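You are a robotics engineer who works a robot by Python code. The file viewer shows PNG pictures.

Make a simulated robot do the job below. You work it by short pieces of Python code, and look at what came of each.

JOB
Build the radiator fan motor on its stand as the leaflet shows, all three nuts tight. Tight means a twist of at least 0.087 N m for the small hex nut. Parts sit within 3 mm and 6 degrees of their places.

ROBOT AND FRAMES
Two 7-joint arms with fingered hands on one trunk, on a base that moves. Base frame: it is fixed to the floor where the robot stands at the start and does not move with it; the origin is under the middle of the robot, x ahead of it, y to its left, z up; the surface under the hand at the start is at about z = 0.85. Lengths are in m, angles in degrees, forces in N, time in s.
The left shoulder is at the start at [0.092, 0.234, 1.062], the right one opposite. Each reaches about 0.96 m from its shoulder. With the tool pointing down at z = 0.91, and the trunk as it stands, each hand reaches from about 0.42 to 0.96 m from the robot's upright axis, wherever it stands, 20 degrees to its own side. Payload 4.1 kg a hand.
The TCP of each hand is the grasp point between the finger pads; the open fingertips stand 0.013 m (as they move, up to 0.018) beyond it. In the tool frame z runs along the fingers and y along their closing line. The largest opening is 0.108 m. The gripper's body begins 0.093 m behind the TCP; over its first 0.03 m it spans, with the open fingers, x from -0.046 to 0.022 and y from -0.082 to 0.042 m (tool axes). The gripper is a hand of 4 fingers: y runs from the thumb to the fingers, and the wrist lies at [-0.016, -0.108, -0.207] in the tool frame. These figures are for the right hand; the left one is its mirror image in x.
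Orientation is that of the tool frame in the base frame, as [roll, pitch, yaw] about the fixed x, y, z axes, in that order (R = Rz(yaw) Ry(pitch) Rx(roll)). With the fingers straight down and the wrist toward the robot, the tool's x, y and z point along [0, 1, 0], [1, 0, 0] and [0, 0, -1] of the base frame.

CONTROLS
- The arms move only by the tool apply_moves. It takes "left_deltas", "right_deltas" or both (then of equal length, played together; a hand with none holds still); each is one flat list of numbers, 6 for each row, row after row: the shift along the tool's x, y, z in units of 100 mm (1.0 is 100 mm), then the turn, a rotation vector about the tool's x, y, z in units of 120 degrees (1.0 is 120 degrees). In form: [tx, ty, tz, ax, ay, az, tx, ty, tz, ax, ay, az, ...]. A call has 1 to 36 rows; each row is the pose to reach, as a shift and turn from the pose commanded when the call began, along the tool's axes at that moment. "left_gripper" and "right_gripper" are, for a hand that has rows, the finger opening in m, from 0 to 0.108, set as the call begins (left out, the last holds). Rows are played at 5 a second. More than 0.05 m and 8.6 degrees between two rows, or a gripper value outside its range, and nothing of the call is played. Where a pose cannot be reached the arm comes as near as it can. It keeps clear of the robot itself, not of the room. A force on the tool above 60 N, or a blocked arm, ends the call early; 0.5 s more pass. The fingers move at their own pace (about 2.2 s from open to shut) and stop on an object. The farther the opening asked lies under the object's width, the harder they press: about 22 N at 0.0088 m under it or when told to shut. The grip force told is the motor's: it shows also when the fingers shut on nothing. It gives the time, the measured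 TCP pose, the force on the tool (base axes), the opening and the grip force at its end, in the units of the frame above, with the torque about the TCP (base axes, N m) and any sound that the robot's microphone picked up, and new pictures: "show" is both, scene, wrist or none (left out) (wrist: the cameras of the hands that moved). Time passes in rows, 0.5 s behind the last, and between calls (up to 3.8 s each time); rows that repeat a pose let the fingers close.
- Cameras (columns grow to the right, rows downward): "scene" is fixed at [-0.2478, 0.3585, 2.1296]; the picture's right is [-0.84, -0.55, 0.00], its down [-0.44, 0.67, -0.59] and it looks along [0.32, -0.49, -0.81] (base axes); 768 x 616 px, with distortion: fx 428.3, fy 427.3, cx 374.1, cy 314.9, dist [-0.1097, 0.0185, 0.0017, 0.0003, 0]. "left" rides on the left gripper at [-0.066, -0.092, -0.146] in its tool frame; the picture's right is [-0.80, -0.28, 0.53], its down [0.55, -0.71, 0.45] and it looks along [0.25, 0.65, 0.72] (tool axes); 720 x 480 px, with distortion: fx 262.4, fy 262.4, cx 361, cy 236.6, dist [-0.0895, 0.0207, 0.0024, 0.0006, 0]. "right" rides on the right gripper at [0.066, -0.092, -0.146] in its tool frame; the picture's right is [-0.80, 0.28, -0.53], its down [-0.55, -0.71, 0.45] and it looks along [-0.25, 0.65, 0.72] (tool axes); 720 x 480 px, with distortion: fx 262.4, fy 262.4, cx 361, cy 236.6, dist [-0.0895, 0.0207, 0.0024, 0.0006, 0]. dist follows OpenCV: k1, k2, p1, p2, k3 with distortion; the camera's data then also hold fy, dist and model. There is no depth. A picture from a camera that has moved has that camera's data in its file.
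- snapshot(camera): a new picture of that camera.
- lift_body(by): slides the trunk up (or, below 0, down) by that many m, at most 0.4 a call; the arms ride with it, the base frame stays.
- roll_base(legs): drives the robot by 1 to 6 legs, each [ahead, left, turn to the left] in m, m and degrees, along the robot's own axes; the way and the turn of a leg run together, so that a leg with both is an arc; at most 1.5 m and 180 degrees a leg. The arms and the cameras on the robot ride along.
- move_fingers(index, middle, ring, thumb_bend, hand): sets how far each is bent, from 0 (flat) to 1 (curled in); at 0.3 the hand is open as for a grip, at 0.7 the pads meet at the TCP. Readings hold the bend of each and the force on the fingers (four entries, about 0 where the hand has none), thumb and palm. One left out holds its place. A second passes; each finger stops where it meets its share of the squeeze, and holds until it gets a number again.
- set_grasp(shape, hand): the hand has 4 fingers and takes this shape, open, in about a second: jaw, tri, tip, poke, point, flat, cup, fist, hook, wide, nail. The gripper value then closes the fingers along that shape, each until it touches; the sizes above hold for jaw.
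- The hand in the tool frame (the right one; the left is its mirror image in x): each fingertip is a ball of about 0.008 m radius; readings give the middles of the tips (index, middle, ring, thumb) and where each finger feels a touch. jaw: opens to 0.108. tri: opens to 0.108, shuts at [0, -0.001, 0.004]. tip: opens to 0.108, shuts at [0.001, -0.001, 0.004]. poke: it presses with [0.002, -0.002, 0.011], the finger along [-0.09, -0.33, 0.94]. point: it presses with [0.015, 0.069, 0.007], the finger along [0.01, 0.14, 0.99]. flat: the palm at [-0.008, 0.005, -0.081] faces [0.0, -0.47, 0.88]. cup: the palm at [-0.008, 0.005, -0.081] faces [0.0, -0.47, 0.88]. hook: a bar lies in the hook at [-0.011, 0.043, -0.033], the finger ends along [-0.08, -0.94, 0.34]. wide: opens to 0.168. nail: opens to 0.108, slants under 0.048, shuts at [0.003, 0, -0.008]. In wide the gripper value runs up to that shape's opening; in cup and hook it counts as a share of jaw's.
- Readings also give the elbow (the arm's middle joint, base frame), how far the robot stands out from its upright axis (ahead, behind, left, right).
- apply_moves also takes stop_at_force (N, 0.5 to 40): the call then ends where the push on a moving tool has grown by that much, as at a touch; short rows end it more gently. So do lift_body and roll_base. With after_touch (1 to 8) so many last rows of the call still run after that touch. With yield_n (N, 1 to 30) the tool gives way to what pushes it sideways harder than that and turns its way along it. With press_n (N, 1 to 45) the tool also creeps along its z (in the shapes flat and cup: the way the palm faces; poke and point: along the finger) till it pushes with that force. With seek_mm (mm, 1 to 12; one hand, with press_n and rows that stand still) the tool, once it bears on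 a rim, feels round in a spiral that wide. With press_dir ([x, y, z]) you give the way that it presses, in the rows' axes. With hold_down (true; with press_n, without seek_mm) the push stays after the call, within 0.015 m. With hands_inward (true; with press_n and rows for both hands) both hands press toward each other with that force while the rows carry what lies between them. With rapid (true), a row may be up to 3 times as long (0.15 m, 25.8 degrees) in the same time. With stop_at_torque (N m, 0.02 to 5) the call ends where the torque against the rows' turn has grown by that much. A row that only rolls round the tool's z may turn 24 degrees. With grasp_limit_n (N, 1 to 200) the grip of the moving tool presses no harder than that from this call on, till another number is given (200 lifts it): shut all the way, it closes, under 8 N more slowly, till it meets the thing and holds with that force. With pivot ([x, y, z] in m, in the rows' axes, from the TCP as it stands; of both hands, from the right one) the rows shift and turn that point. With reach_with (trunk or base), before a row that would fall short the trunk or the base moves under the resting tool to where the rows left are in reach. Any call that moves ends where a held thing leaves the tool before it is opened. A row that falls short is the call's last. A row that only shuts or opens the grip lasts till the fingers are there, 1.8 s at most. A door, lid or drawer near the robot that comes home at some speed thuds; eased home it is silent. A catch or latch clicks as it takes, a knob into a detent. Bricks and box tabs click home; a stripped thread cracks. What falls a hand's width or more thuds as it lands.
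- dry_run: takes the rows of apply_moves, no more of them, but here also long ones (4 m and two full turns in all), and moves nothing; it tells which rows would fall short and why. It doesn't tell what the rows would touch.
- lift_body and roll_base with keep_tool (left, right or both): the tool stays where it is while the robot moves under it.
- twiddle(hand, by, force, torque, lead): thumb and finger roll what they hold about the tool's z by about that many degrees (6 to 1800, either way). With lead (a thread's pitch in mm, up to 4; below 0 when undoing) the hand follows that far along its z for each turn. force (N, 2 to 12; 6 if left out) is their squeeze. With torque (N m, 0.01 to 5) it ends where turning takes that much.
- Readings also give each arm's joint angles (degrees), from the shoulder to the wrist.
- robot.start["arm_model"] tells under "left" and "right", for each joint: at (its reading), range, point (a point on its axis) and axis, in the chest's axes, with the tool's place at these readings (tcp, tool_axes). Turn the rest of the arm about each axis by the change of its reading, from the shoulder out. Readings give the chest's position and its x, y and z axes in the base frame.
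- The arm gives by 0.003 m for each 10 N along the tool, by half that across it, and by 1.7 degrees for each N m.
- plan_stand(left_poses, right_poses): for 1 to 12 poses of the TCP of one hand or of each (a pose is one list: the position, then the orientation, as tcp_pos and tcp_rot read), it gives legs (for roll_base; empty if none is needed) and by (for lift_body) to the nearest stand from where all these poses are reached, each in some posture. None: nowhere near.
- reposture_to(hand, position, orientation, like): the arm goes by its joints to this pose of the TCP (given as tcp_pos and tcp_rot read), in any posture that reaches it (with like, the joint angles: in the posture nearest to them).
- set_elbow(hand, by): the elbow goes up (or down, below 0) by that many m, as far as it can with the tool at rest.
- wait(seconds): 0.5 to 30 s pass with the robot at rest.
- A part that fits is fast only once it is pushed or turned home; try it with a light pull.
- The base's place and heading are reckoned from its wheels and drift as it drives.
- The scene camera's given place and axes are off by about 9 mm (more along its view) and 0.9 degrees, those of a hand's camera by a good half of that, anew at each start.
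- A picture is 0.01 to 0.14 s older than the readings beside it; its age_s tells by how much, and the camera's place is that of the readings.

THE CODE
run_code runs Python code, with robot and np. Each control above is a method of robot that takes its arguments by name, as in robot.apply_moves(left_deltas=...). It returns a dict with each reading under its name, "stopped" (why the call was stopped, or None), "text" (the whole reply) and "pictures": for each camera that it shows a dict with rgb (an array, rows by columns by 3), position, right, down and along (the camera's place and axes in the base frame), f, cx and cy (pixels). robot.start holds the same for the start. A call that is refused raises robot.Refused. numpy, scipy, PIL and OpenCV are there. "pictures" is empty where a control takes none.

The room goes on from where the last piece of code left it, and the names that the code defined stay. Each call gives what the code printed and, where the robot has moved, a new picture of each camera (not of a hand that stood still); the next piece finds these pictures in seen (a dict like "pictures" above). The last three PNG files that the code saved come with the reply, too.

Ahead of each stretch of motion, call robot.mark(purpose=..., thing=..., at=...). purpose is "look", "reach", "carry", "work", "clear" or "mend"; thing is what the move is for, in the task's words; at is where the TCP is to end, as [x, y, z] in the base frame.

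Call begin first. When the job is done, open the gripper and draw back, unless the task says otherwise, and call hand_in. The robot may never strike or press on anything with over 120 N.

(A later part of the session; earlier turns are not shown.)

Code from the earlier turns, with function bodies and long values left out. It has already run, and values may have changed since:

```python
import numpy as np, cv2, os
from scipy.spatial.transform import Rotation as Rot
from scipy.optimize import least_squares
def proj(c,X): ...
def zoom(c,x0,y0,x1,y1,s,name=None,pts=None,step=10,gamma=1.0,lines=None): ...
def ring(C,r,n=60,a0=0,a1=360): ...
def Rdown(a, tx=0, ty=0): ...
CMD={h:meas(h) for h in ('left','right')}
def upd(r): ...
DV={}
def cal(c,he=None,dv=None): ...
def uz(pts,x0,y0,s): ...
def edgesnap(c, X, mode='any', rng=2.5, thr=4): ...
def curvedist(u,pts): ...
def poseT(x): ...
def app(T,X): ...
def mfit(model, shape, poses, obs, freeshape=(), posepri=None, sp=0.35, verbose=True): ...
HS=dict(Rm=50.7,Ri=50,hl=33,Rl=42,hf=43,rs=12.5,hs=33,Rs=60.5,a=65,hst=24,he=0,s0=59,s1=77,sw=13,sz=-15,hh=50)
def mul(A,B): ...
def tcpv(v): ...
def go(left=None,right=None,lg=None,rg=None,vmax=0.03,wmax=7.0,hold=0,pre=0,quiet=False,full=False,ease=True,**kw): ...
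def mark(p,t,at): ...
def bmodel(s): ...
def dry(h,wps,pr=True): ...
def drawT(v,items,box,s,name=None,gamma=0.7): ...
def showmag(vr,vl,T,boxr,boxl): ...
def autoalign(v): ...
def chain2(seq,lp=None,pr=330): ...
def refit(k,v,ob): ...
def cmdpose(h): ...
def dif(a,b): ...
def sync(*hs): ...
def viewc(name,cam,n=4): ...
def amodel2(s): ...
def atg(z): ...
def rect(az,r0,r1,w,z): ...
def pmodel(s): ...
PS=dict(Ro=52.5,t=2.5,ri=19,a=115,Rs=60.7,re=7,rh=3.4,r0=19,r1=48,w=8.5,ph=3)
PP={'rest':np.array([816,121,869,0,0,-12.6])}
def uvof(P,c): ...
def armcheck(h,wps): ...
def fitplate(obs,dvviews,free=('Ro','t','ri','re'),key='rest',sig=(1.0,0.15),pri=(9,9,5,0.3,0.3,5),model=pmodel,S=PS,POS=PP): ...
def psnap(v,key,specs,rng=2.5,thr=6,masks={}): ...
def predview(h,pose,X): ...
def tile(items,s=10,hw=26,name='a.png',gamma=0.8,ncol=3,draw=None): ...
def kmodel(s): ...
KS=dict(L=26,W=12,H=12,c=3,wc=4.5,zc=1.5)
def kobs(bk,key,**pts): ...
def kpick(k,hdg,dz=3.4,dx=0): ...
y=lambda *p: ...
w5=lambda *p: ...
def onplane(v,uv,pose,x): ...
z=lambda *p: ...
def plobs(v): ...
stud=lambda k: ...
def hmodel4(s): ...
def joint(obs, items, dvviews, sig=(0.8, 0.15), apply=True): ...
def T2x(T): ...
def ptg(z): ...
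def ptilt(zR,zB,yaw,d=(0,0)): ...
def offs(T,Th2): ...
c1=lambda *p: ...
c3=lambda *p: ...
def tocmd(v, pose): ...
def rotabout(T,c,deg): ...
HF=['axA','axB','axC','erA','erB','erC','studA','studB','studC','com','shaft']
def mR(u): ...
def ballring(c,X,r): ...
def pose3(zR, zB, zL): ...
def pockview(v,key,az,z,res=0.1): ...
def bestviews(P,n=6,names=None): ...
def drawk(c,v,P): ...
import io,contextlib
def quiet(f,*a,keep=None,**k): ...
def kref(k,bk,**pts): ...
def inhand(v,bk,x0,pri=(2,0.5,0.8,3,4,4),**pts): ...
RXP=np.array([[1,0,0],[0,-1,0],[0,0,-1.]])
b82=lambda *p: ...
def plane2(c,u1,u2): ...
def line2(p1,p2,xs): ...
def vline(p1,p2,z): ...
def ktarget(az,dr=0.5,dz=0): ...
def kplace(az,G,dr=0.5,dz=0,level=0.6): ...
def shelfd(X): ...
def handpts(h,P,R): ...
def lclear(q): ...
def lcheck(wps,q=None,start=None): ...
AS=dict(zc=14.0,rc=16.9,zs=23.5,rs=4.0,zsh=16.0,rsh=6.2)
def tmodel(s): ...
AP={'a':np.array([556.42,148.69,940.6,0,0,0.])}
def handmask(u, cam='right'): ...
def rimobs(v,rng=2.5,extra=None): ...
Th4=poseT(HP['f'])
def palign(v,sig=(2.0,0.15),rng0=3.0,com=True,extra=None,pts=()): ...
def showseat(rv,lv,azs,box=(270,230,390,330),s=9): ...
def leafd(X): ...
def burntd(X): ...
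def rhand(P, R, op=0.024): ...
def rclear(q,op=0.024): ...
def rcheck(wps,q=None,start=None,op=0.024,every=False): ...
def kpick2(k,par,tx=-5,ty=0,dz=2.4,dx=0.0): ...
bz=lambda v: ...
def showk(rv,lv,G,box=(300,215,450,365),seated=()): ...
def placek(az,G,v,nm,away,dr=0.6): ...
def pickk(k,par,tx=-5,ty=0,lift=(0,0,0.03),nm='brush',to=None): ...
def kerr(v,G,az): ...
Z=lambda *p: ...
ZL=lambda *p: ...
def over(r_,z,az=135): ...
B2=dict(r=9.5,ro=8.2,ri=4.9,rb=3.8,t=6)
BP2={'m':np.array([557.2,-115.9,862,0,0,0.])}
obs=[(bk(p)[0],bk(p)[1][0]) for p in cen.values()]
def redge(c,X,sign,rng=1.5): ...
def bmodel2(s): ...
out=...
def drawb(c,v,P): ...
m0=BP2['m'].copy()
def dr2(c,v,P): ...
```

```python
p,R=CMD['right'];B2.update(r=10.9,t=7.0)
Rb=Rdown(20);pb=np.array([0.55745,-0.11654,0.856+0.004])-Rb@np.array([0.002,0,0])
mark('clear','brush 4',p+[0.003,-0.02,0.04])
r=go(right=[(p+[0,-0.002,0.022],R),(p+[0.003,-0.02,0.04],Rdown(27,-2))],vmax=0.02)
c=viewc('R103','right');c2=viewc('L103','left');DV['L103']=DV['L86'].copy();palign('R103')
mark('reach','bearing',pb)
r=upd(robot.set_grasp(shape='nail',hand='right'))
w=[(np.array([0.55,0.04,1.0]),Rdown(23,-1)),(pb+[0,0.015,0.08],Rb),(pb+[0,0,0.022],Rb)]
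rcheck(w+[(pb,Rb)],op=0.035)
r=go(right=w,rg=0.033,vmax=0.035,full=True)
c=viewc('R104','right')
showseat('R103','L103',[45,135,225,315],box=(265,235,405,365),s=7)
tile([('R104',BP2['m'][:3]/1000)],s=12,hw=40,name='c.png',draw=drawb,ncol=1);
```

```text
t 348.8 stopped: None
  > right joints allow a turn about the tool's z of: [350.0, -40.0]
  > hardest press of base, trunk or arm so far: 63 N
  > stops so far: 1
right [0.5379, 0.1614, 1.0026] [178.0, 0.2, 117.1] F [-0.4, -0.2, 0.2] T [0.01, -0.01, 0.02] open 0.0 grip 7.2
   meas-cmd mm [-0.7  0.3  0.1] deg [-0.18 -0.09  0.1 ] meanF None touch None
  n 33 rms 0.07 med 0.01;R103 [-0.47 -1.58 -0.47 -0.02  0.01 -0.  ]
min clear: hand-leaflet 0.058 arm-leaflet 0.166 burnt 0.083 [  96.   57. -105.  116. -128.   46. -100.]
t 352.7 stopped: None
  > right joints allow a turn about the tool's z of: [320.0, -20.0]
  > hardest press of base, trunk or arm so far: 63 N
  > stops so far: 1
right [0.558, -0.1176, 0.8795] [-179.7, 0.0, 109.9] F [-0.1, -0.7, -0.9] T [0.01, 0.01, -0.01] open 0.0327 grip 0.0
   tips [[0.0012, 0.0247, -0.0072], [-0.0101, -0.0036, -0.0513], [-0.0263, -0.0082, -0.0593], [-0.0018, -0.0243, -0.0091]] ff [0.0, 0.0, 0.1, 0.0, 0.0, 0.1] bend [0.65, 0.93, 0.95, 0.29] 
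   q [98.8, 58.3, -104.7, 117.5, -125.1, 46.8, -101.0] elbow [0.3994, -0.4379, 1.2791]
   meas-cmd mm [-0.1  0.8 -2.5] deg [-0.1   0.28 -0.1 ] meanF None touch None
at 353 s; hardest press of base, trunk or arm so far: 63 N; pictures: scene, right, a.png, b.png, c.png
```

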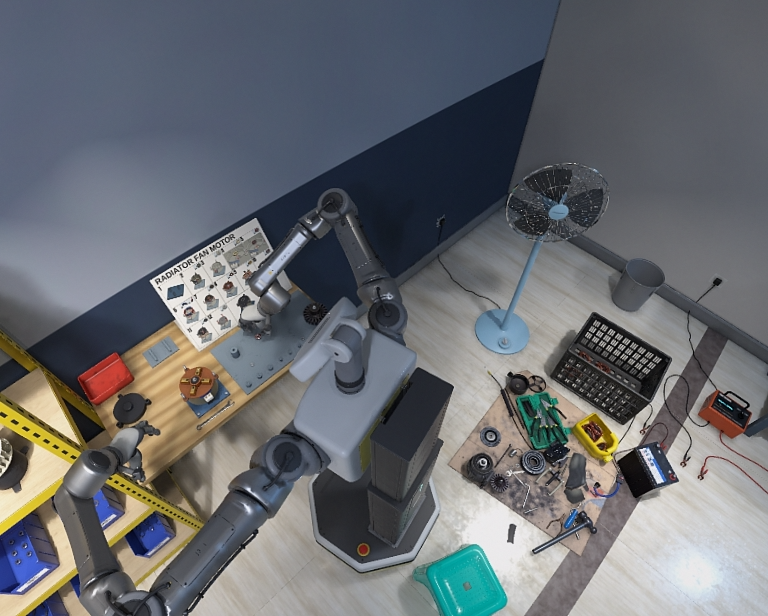

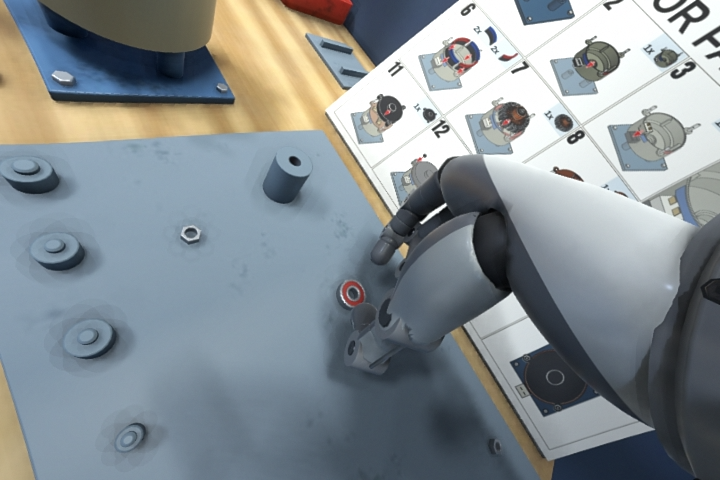

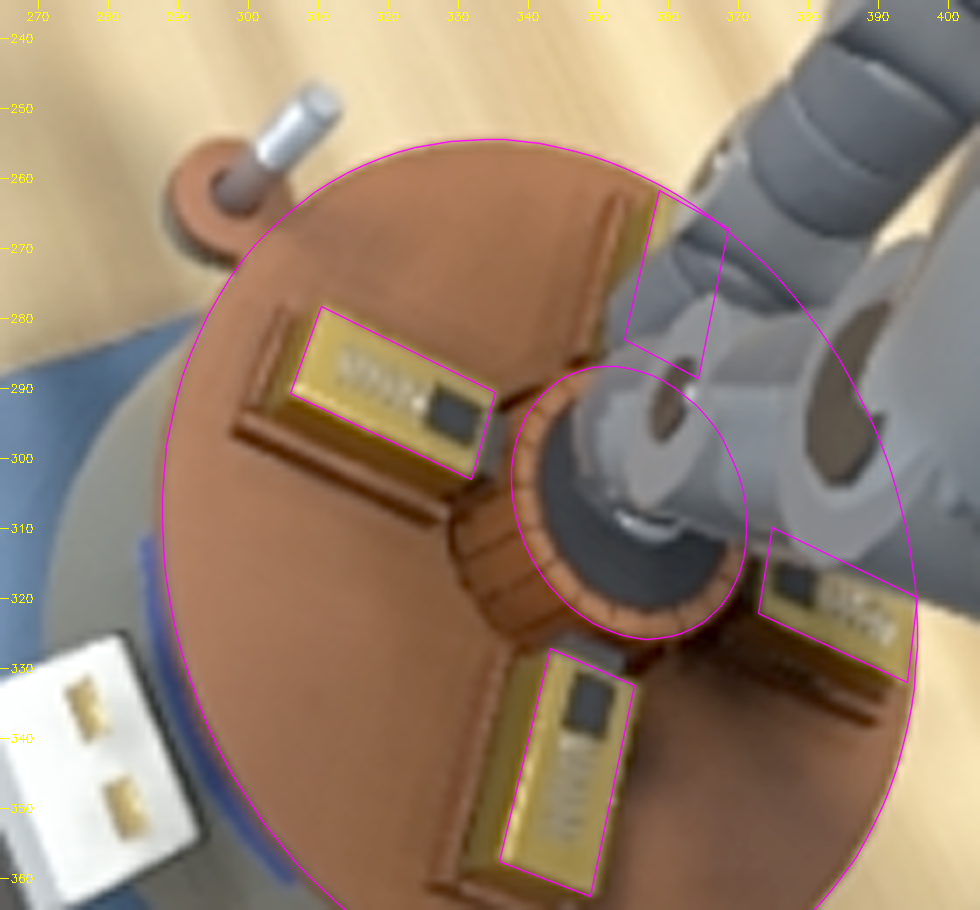

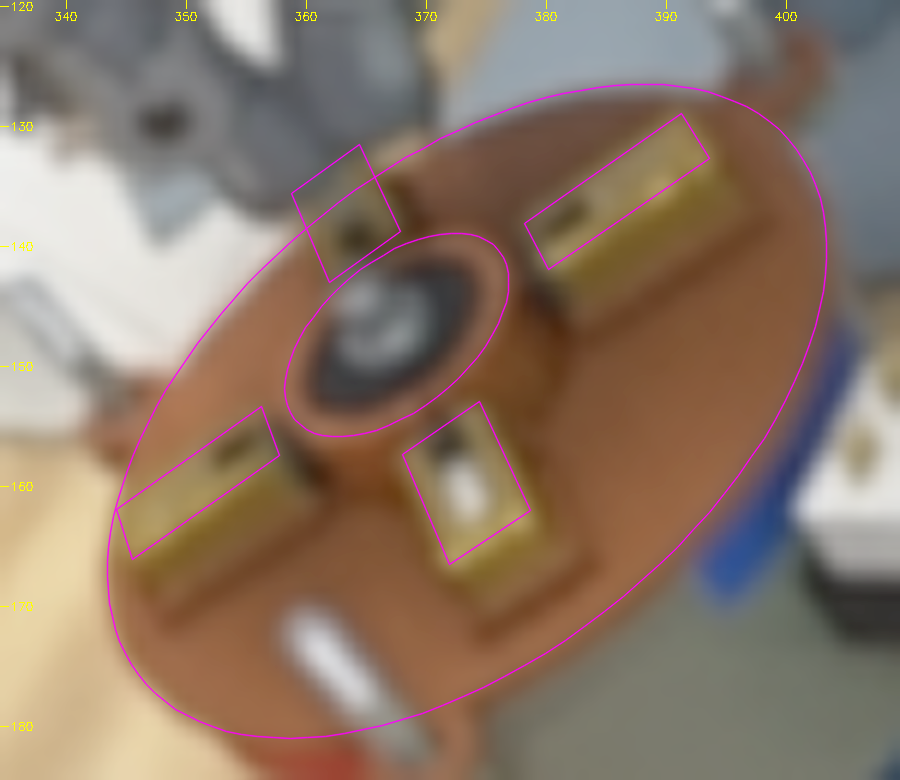

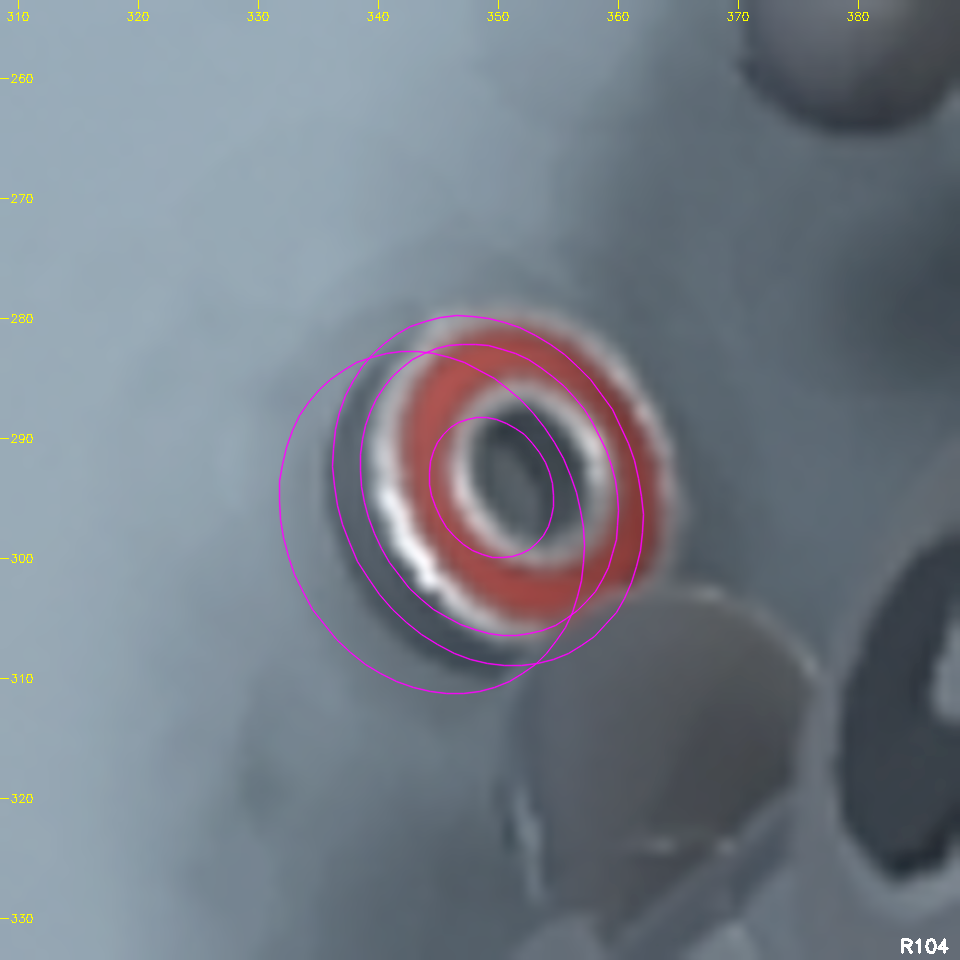

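```python
pb2=pb-0.0006*Rb[:,0]+[0,0,0.001]
r=go(right=[(pb2,Rb)],vmax=0.008,stop_at_force=4)
r=go(right=[CMD['right']],hold=4,press_n=3,full=True)
sync('right')
r=go(right=[CMD['right']],hold=5,rg=0.0,grasp_limit_n=5,press_n=3,full=True)
sync('right');p,R=CMD['right'];print(p)
mark('carry','bearing',[0.5564,0.1488,0.957])
r=go(right=[(p+[0,0,0.032],R)],vmax=0.008,ease=False,full=True)
c=viewc('R105','right');zoom(c,335,245,415,325,11,'a.png',gamma=0.7);
```

```text
t 354.0 stopped: None
  > right joints allow a turn about the tool's z of: [320.0, -20.0]
  > hardest press of base, trunk or arm so far: 63 N
  > stops so far: 1
right [0.5587, -0.1188, 0.8614] [-179.8, 0.0, 109.9] F [-0.1, 0.8, 0.8] T [0.0, 0.01, -0.02] open 0.0328 grip 0.1
   meas-cmd mm [0.4 0.2 0.4] deg [-0.07  0.19 -0.1 ] meanF None touch None
t 355.3 stopped: None
  > right joints allow a turn about the tool's z of: [320.0, -110.0]
  > hardest press of base, trunk or arm so far: 63 N
  > stops so far: 1
right [0.5567, -0.1195, 0.8576] [-180.0, 0.0, 109.9] F [0.9, 0.2, 3.8] T [0.06, -0.07, 0.01] open 0.0335 grip 0.0
   tips [[0.0008, 0.0233, -0.0074], [-0.0101, -0.0036, -0.0513], [-0.0263, -0.0082, -0.0593], [-0.0018, -0.0243, -0.0091]] ff [3.8, 0.0, 0.1, 0.1, 0.0, 0.1] bend [0.65, 0.93, 0.95, 0.29] 
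   q [96.9, 57.1, -105.6, 117.1, -129.0, 46.4, -98.5] elbow [0.4042, -0.437, 1.2637]
   meas-cmd mm [0. 0. 0.] deg [0. 0. 0.] meanF [-0.03, -0.05, 0.77] touch [[0.0051, 0.0225, 0.0007], None, None, None]
t 357.5 stopped: None
  > right joints allow a turn about the tool's z of: [320.0, -110.0]
  > hardest press of base, trunk or arm so far: 63 N
  > stops so far: 1
right [0.5563, -0.1192, 0.8567] [-179.9, 0.0, 109.9] F [1.0, -0.4, 3.0] T [0.01, 0.02, -0.05] open 0.0188 grip 4.8
   tips [[0.0016, 0.016, -0.009], [-0.0092, -0.0038, -0.0612], [-0.0269, -0.0061, -0.0689], [0.0007, -0.0156, -0.0102]] ff [4.7, 0.0, 0.0, 0.0, 4.3, 0.0] bend [0.71, 0.99, 1.0, 0.31] 
   q [96.9, 57.0, -105.6, 117.0, -128.9, 46.4, -98.5] elbow [0.4043, -0.4394, 1.2614]
   meas-cmd mm [0. 0. 0.] deg [0. 0. 0.] meanF [0.52, -0.32, 2.44] touch [[0.0035, 0.0119, -0.0046], None, None, [0.0025, -0.0098, -0.0065]]
[ 0.5576 -0.1194  0.855 ]
t 359.0 stopped: None
  > right joints allow a turn about the tool's z of: [320.0, -20.0]
  > hardest press of base, trunk or arm so far: 63 N
  > stops so far: 1
right [0.5569, -0.1185, 0.8874] [-179.9, 0.0, 109.9] F [0.6, -0.5, -0.5] T [-0.03, 0.03, -0.03] open 0.0144 grip 5.0
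   tips [[0.0027, 0.0146, -0.0082], [-0.0089, -0.0027, -0.0605], [-0.0269, -0.0049, -0.07], [0.0007, -0.0153, -0.0085]] ff [3.3, 0.0, 0.0, 0.0, 3.1, 0.0] bend [0.72, 1.0, 1.0, 0.3] 
   q [100.4, 59.0, -105.3, 117.8, -123.7, 46.5, -101.6] elbow [0.3939, -0.4395, 1.2817]
   meas-cmd mm [-0.7  0.9  0.4] deg [-0.03  0.09 -0.1 ] meanF None touch [[0.0036, 0.011, -0.0005], None, None, [0.0029, -0.0109, -0.001]]
at 359 s; hardest press of base, trunk or arm so far: 63 N; pictures: scene, right, a.png
```

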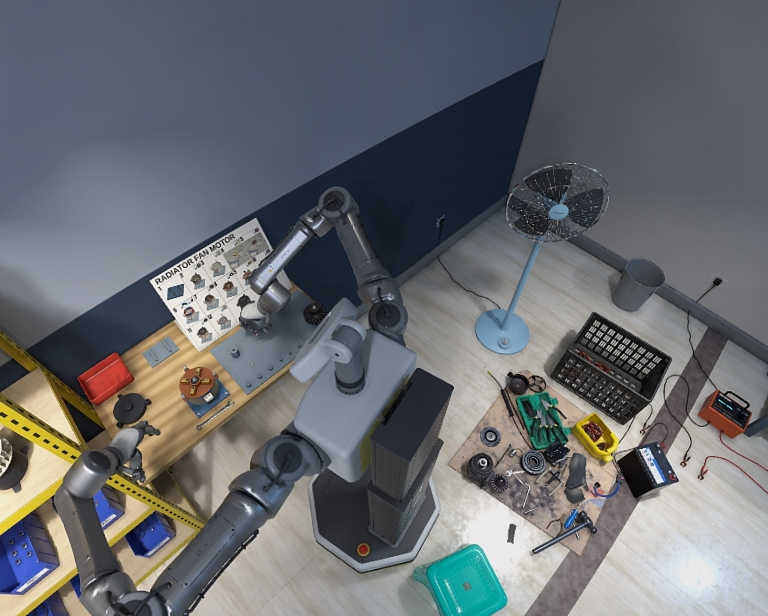

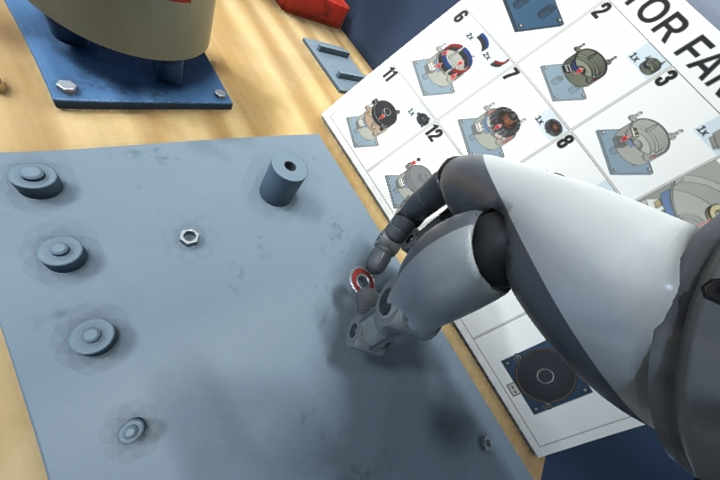

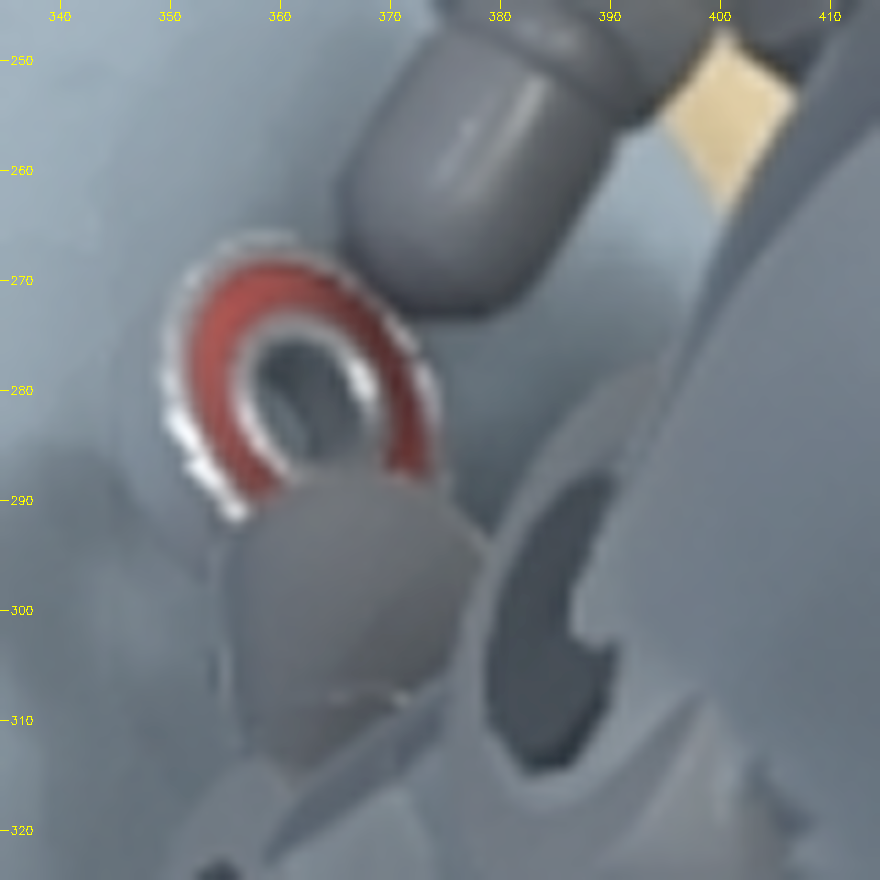

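```python
def binhand(v,x0,mask,pri=(3,0.5,3,8,8)):
    tp,tR=tcpv(v);c=cal(v);M=bmodel(B2);x=np.array(x0,float)
    Tt=lambda x:(x[:3]/1000,Rot.from_rotvec(np.radians([x[3],x[4],0])).as_matrix()@RXP)
    for it in range(4):
        Tw=mul((tp,tR),Tt(x));ob=[(f,redge(c,app(Tw,M[f]/1000),1,2.0 if it<2 else 1.0)) for f in ('ro','ri')];ob=[(f,u[mask(u)]) for f,u in ob if len(u)]
        def res(x):
            Tw=mul((tp,tR),Tt(x));e=np.concatenate([curvedist(proj(c,app(Tw,M[f]/1000)),u) for f,u in ob if len(u)])/0.4
            return np.r_[0.6*np.sign(e)*np.sqrt(2*np.log1p(e*e/2)),(x-np.array(x0))/np.array(pri)]
        s=least_squares(res,x);x=s.x
    print(np.round(x,2),'+-',np.round(np.sqrt(np.diag(np.linalg.inv(s.jac.T@s.jac))),2),'n',len(s.fun));return Tt(x),x
mk=lambda u:u[:,1]<285.5
GB,xb=binhand('R105',(3,0,-1.5,0,0),mk)
drawT('R105',[(bmodel,B2,mul(tcpv('R105'),GB),['o','ro','b','ob'])],(335,245,415,325),11,'a.png');
```

```text
[ 2.88 -0.   -1.03 -8.5  17.56] +- [0.38 0.48 0.81 3.37 1.89] n 37
at 359 s; hardest press of base, trunk or arm so far: 63 N; pictures: a.png
```

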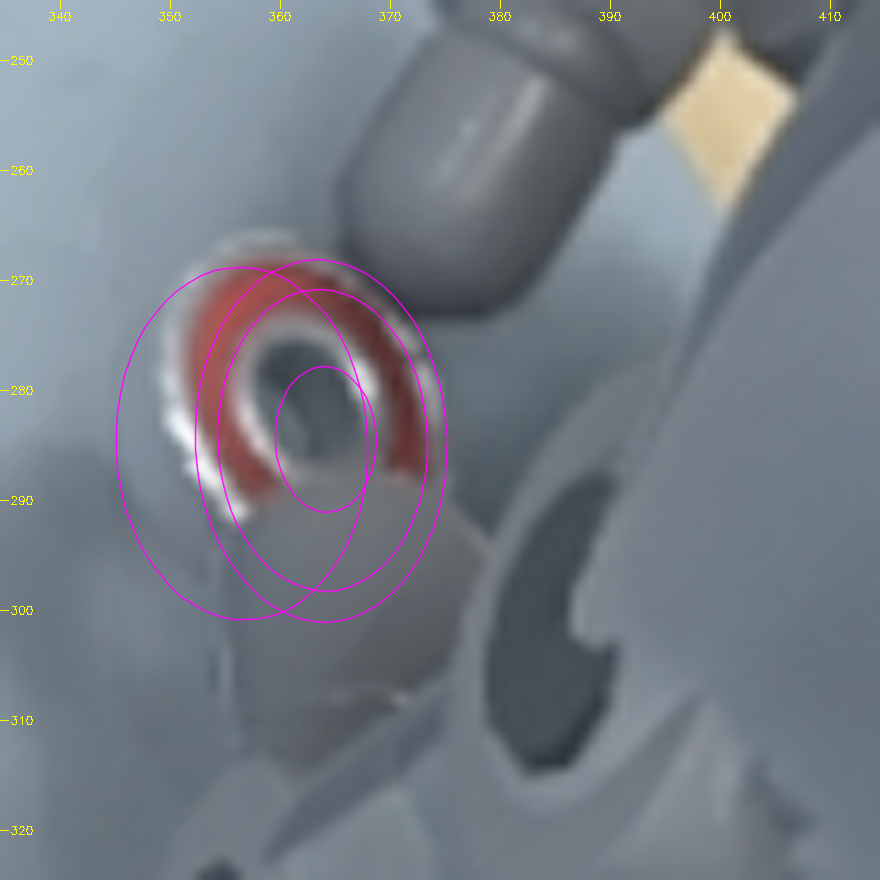

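```python
def binman(v,x0,obs,pri=(3,0.5,3,8,8)):
    tp,tR=tcpv(v);c=cal(v);M=bmodel(B2)
    Tt=lambda x:(x[:3]/1000,Rot.from_rotvec(np.radians([x[3],x[4],0])).as_matrix()@RXP)
    def res(x):
        Tw=mul((tp,tR),Tt(x));return np.r_[np.concatenate([curvedist(proj(c,app(Tw,M[f]/1000)),u) for f,u in obs])/0.4,(x-np.array(x0))/np.array(pri)]
    s=least_squares(res,np.array(x0,float));print(np.round(s.x,2),np.round(s.fun[:-5]*0.4,1));return s.x
Z=lambda *p:uz(np.array(p,float).reshape(-1,2),335,245,11)
xb=binman('R105',(3,0.3,-1.5,0,0),[('ro',Z(185,360,205,290,270,262,350,298,410,380,432,460,200,440,245,500)),('ri',Z(230,380,245,330,295,312,355,345,388,420,250,450))])
GB,xb=binhand('R105',xb,mk,pri=(3,0.5,3,8,8))
drawT('R105',[(bmodel,B2,mul(tcpv('R105'),GB),['o','ro','b','ob'])],(335,245,415,325),11,'a.png');
```

```text
[ 5.58  0.31 -2.91  5.1   1.17] [-0.2  0.3  0.2 -0.3 -0.4  0.4  0.1 -0.1 -0.2 -0.1  0.1  0.3  0.1  0.3]
[ 5.44  0.35 -3.03  3.86  3.35] +- [0.3  0.48 0.69 1.58 1.32] n 70
at 359 s; hardest press of base, trunk or arm so far: 63 N; pictures: a.png
```

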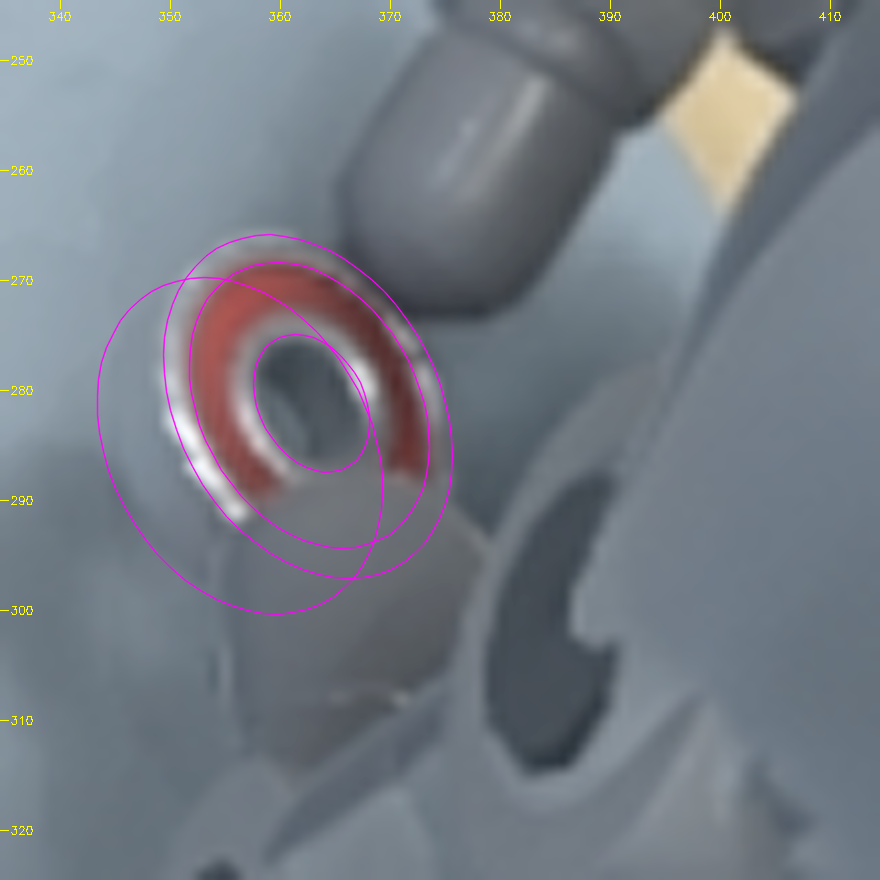

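```python
SH=np.array([0.55636,0.14881,0.9406+0.0158+0.007])
def bplace(G,h=20,level=0.7):
    R0=Rdown(h);n=R0@G[1][:,2];ax=np.cross(n,[0,0,1]);R=Rot.from_rotvec(level*ax).as_matrix()@R0
    return SH-R@G[0],R
pp,Rp=bplace(GB);print(pp)
wr=[(np.array([0.556,-0.09,0.96]),Rb),(np.array([0.556,0.05,0.995]),Rp),(pp+[0,-0.012,0.032],Rp),(pp+[0,0,0.012],Rp)]
rcheck(wr);dry('right',wr)
r=go(right=wr,vmax=0.025,full=True)
c=viewc('R106','right');c2=viewc('L106','left');DV['L106']=DV['L86'].copy()
def handmask(u):
    poly=np.array([(348,262),(400,190),(440,150),(720,150),(720,480),(600,480),(440,350),(385,360),(345,350),(343,268)],np.int32)
    return np.array([cv2.pointPolygonTest(poly,(float(a),float(b)),True)<-2 for a,b in u],bool)
palign('R106');palign('L106',com=False,extra=lambda u:u[:,1]>135)
GB,xb=binhand('R106',xb,mk)
def showb(rv,lv):
    it=[(pmodel,PS,poseT(PP['in']),['out']),(tmodel,AS,poseT(AP['a']),['com','stop','sho']),(hmodel4,HS,Th4,HF[:3]),(bmodel,B2,mul(tcpv(rv),GB),['o','b','ob'])]+[(kmodel,KS,ktarget(a,0.1),['top']) for a in (45,135,225,315)]
    drawT(rv,it,(285,225,425,365),7,'a.png');drawT(lv,it,(335,115,410,185),12,'b.png')
    Tw=mul(tcpv(rv),GB);print('bore bottom - shaft top',np.round((app(Tw,[0,0,-0.007])-[SH[0],SH[1],0.9635])*1000,2))
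showb('R106','L106')
```

```text
[0.5581 0.1435 0.9606]
min clear: hand-leaflet 0.083 arm-leaflet 0.190 burnt 0.118 [ 114.   25.  -96.   95. -108.   59.  -96.]
every row is in reach
t 362.7 stopped: None
  > right joints allow a turn about the tool's z of: [340.0, -40.0]
  > hardest press of base, trunk or arm so far: 63 N
  > stops so far: 1
right [0.5568, 0.1443, 0.9727] [177.5, 2.3, 109.9] F [0.9, 0.3, 0.3] T [0.01, -0.01, 0.0] open 0.0144 grip 5.3
   tips [[0.0027, 0.0146, -0.0082], [-0.0089, -0.0027, -0.0605], [-0.0269, -0.0049, -0.07], [0.0007, -0.0153, -0.0085]] ff [3.2, 0.0, 0.1, 0.1, 3.0, 0.1] bend [0.72, 1.0, 1.0, 0.3] 
   q [114.3, 24.4, -96.3, 95.5, -108.7, 59.4, -94.9] elbow [0.4429, -0.2016, 1.3348]
   meas-cmd mm [-1.3  0.8  0.1] deg [-0.03  0.2  -0.05] meanF None touch [[0.0043, 0.0114, -0.0004], None, None, [0.0035, -0.0099, -0.0013]]
  n 28 rms 0.24 med 0.12;  n 24 rms 0.16 med 0.10;R106 [-0.77 -0.49 -1.13  0.04 -0.04  0.  ]
  n 22 rms 0.20 med 0.11;L106 [-3.78  0.49  0.23  0.06  0.02 -0.05]
[ 5.43  0.41 -2.95  3.96  4.07] +- [0.3  0.48 0.69 1.61 1.39] n 70
bore bottom - shaft top [-0.92 -0.33  3.71]
at 363 s; hardest press of base, trunk or arm so far: 63 N; pictures: scene, right, a.png, b.png
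```

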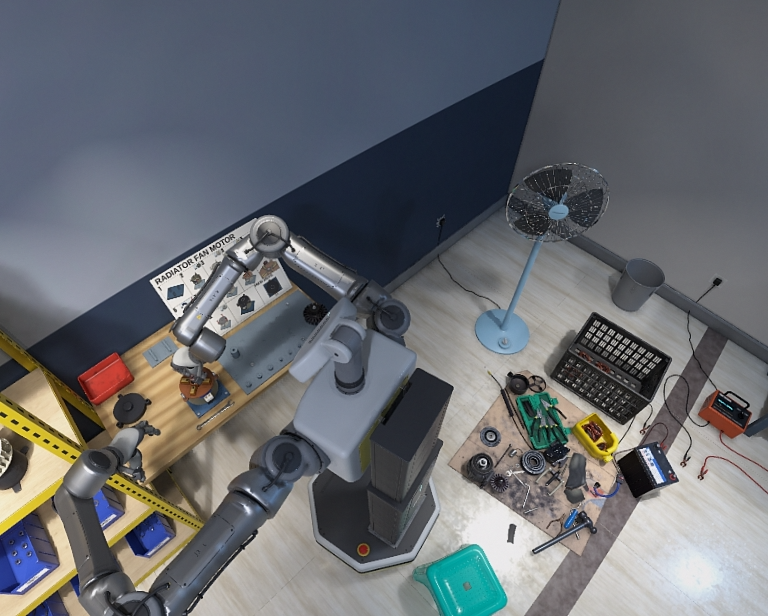

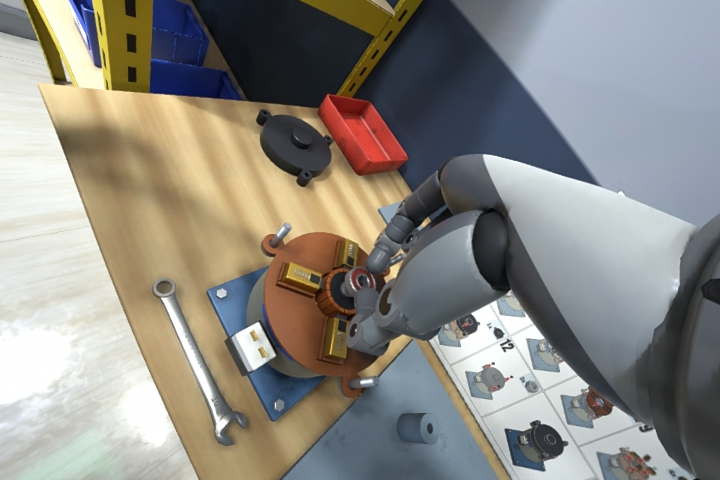

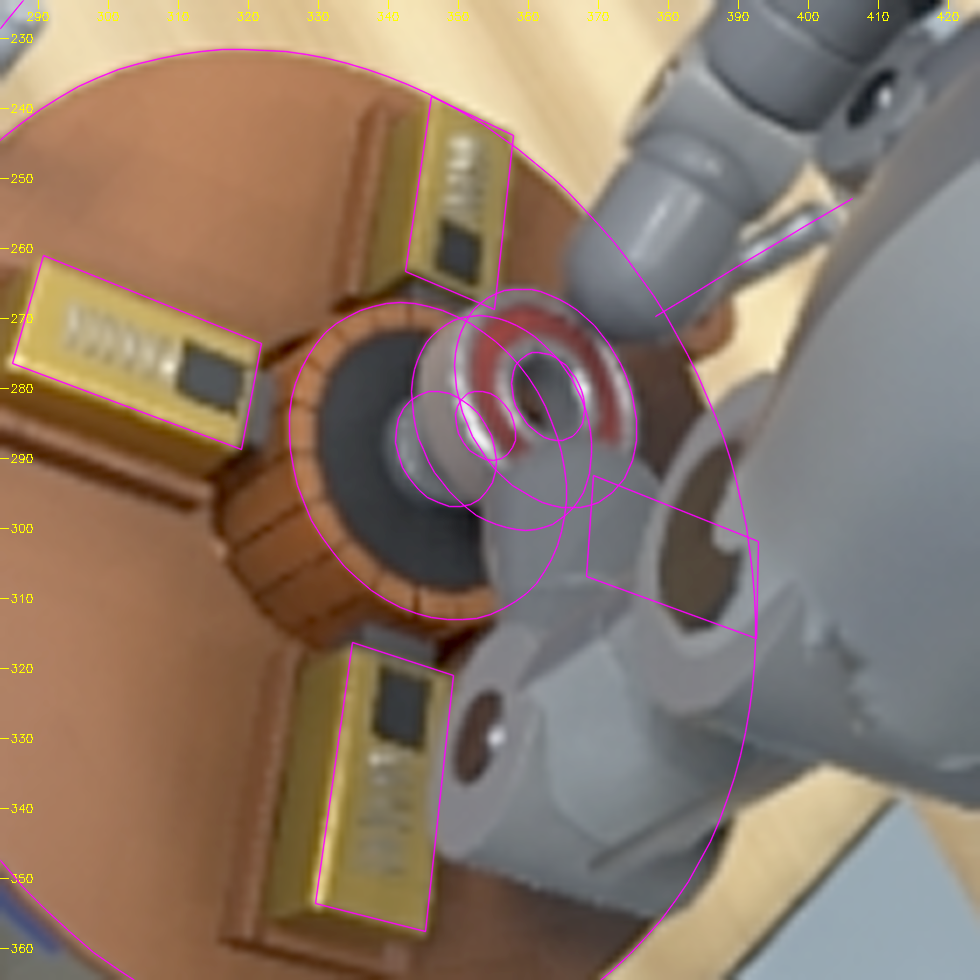

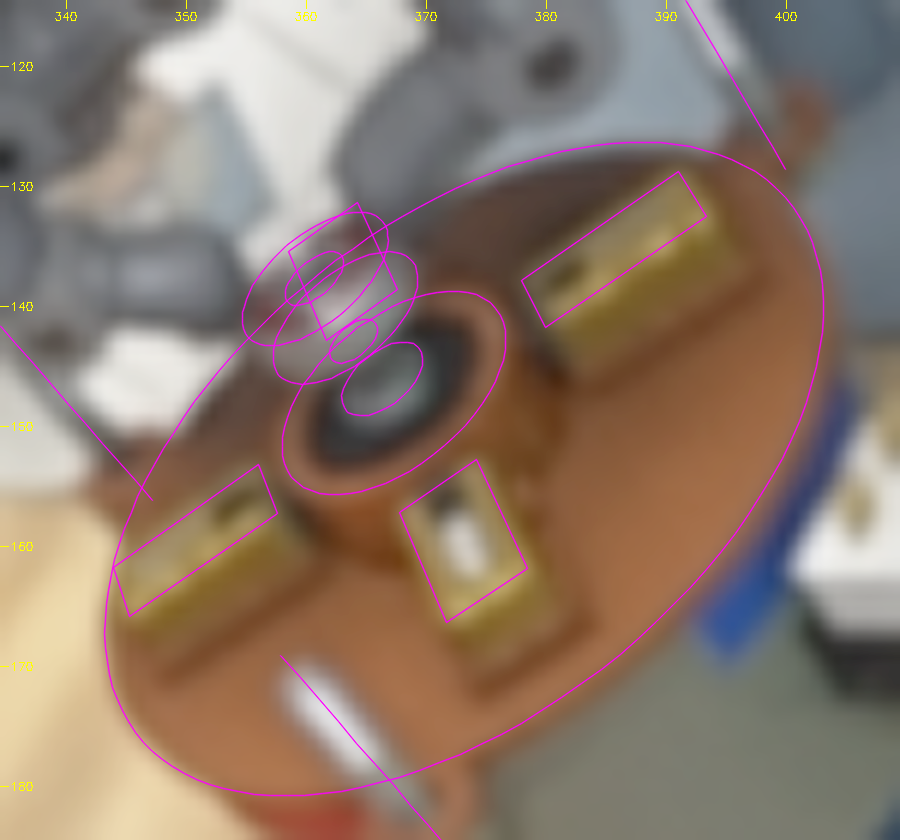

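```python
p,R=CMD['right']
r=go(right=[(p+[0.0007,0.0004,-0.001],R),(p+[0.0007,0.0004,-0.003],R)],vmax=0.0015,full=True)
c=viewc('R107','right');c2=viewc('L107','left');DV['L107']=DV['L106'].copy()
palign('R107');GB,xb=binhand('R107',xb,mk);showb('R107','L107')
```

```text
t 363.8 stopped: None
  > right joints allow a turn about the tool's z of: [340.0, -40.0]
  > hardest press of base, trunk or arm so far: 63 N
  > stops so far: 1
right [0.5583, 0.1437, 0.9685] [177.2, 2.3, 109.9] F [-0.9, 0.9, -0.4] T [-0.01, -0.03, 0.02] open 0.0144 grip 4.9
   tips [[0.0027, 0.0146, -0.0082], [-0.0089, -0.0027, -0.0605], [-0.0269, -0.0049, -0.07], [0.0007, -0.0153, -0.0085]] ff [3.1, 0.0, 0.0, 0.0, 3.0, 0.0] bend [0.72, 1.0, 1.0, 0.3] 
   q [114.1, 24.2, -96.5, 95.2, -109.0, 59.3, -94.9] elbow [0.4432, -0.2017, 1.3299]
   meas-cmd mm [-0.5 -0.2 -1.1] deg [ 0.07 -0.08 -0.04] meanF None touch [[0.0043, 0.0127, -0.0004], None, None, [0.0038, -0.0102, -0.0013]]
  n 29 rms 0.24 med 0.11;  n 23 rms 0.14 med 0.09;R107 [-0.1  -0.39 -0.58  0.02 -0.03 -0.  ]
[ 5.41  0.47 -2.86  3.96  3.95] +- [0.3  0.48 0.69 1.58 1.37] n 70
bore bottom - shaft top [0.52 0.16 1.17]
at 364 s; hardest press of base, trunk or arm so far: 63 N; pictures: scene, a.png, b.png
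```

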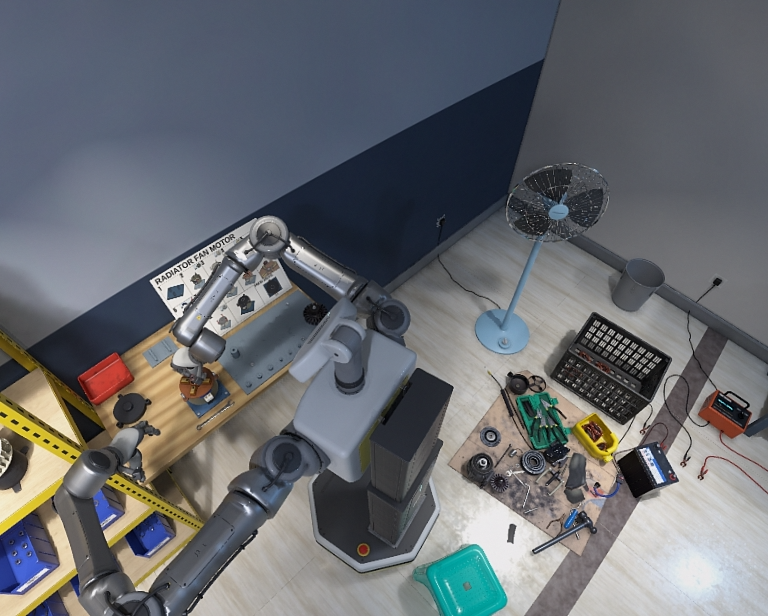

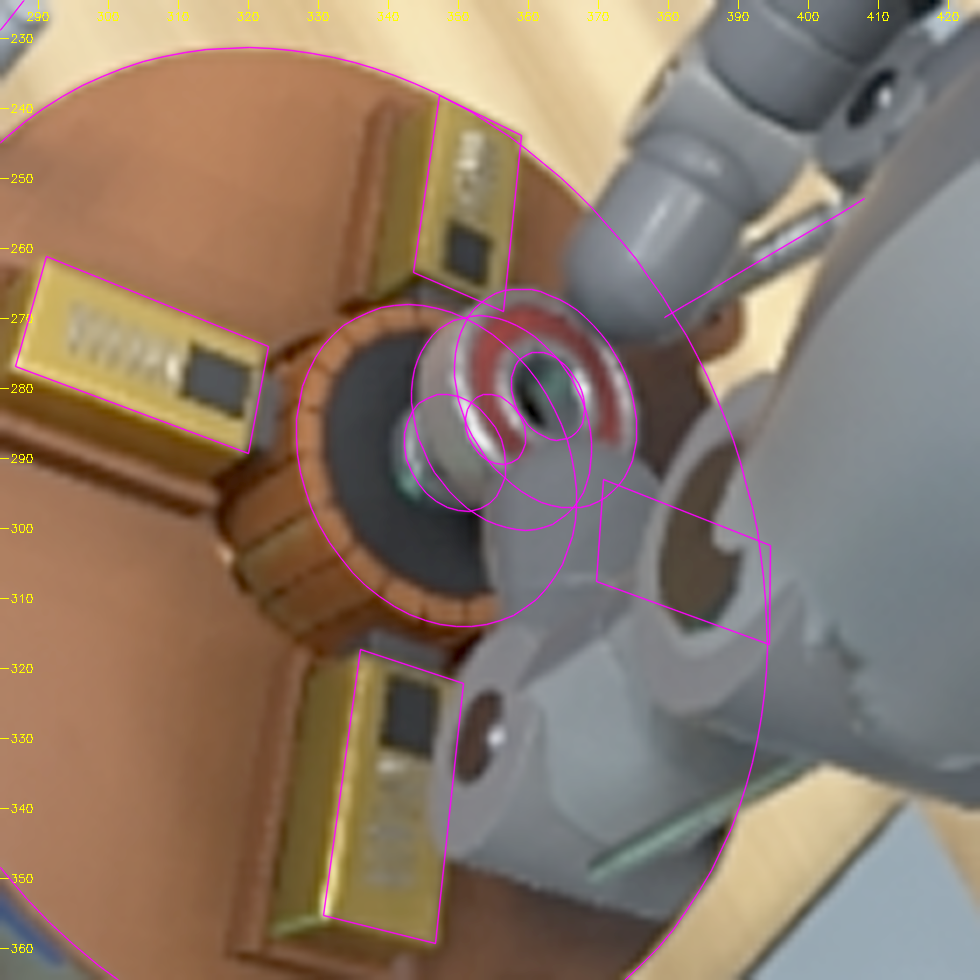

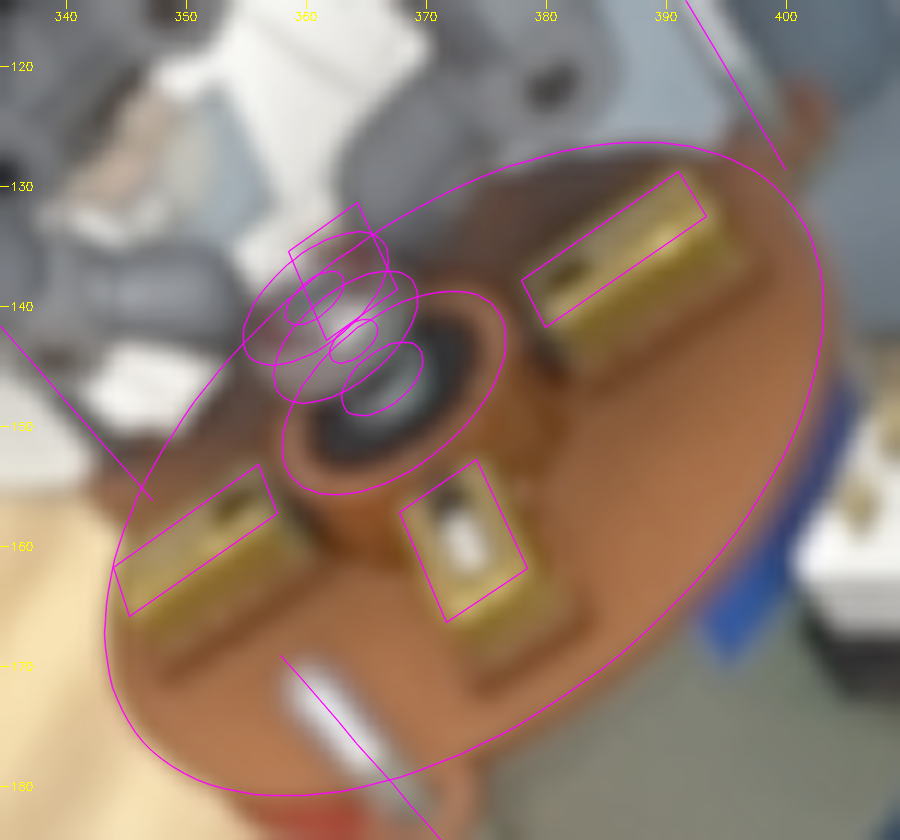

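```python
p,R=CMD['right']
r=go(right=[(p+[-0.0003,-0.0001,-0.001],R),(p+[-0.0003,-0.0001,-0.0085],R)],vmax=0.0015,stop_at_force=2.5,full=True)
if r['stopped']: sync('right')
print((CMD['right'][0]-p)*1000)
c=viewc('R108','right');c2=viewc('L108','left');DV['L108']=DV['L106'].copy()
palign('R108');GB,xb=binhand('R108',xb,mk);showb('R108','L108')
```

```text
t 365.5 stopped: None
  > right joints allow a turn about the tool's z of: [340.0, -40.0]
  > hardest press of base, trunk or arm so far: 63 N
  > stops so far: 1
right [0.5579, 0.1443, 0.9616] [177.2, 2.3, 109.9] F [0.8, 0.6, 0.7] T [0.03, 0.0, 0.03] open 0.0145 grip 4.7
   tips [[0.0027, 0.0146, -0.0082], [-0.0089, -0.0027, -0.0605], [-0.0269, -0.0049, -0.07], [0.0007, -0.0153, -0.0085]] ff [3.2, 0.1, 0.1, 0.0, 3.1, 0.0] bend [0.72, 1.0, 1.0, 0.3] 
   q [113.5, 23.7, -96.8, 95.2, -109.9, 59.1, -94.1] elbow [0.4434, -0.1984, 1.3249]
   meas-cmd mm [-0.6  0.5  0.5] deg [ 0.07 -0.08 -0.04] meanF None touch [[0.0044, 0.011, -0.0001], None, None, [0.0034, -0.0096, -0.0013]]
[-0.3 -0.1 -8.5]
  n 26 rms 0.34 med 0.11;  n 18 rms 0.26 med 0.19;R108 [-0.24 -0.44  0.03  0.16 -0.12  0.01]
[ 5.68  0.54 -2.87  4.66  4.86] +- [0.3  0.48 0.69 1.47 1.34] n 71
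bore bottom - shaft top [-0.05  0.37 -6.71]
at 366 s; hardest press of base, trunk or arm so far: 63 N; pictures: scene, right, a.png, b.png
```

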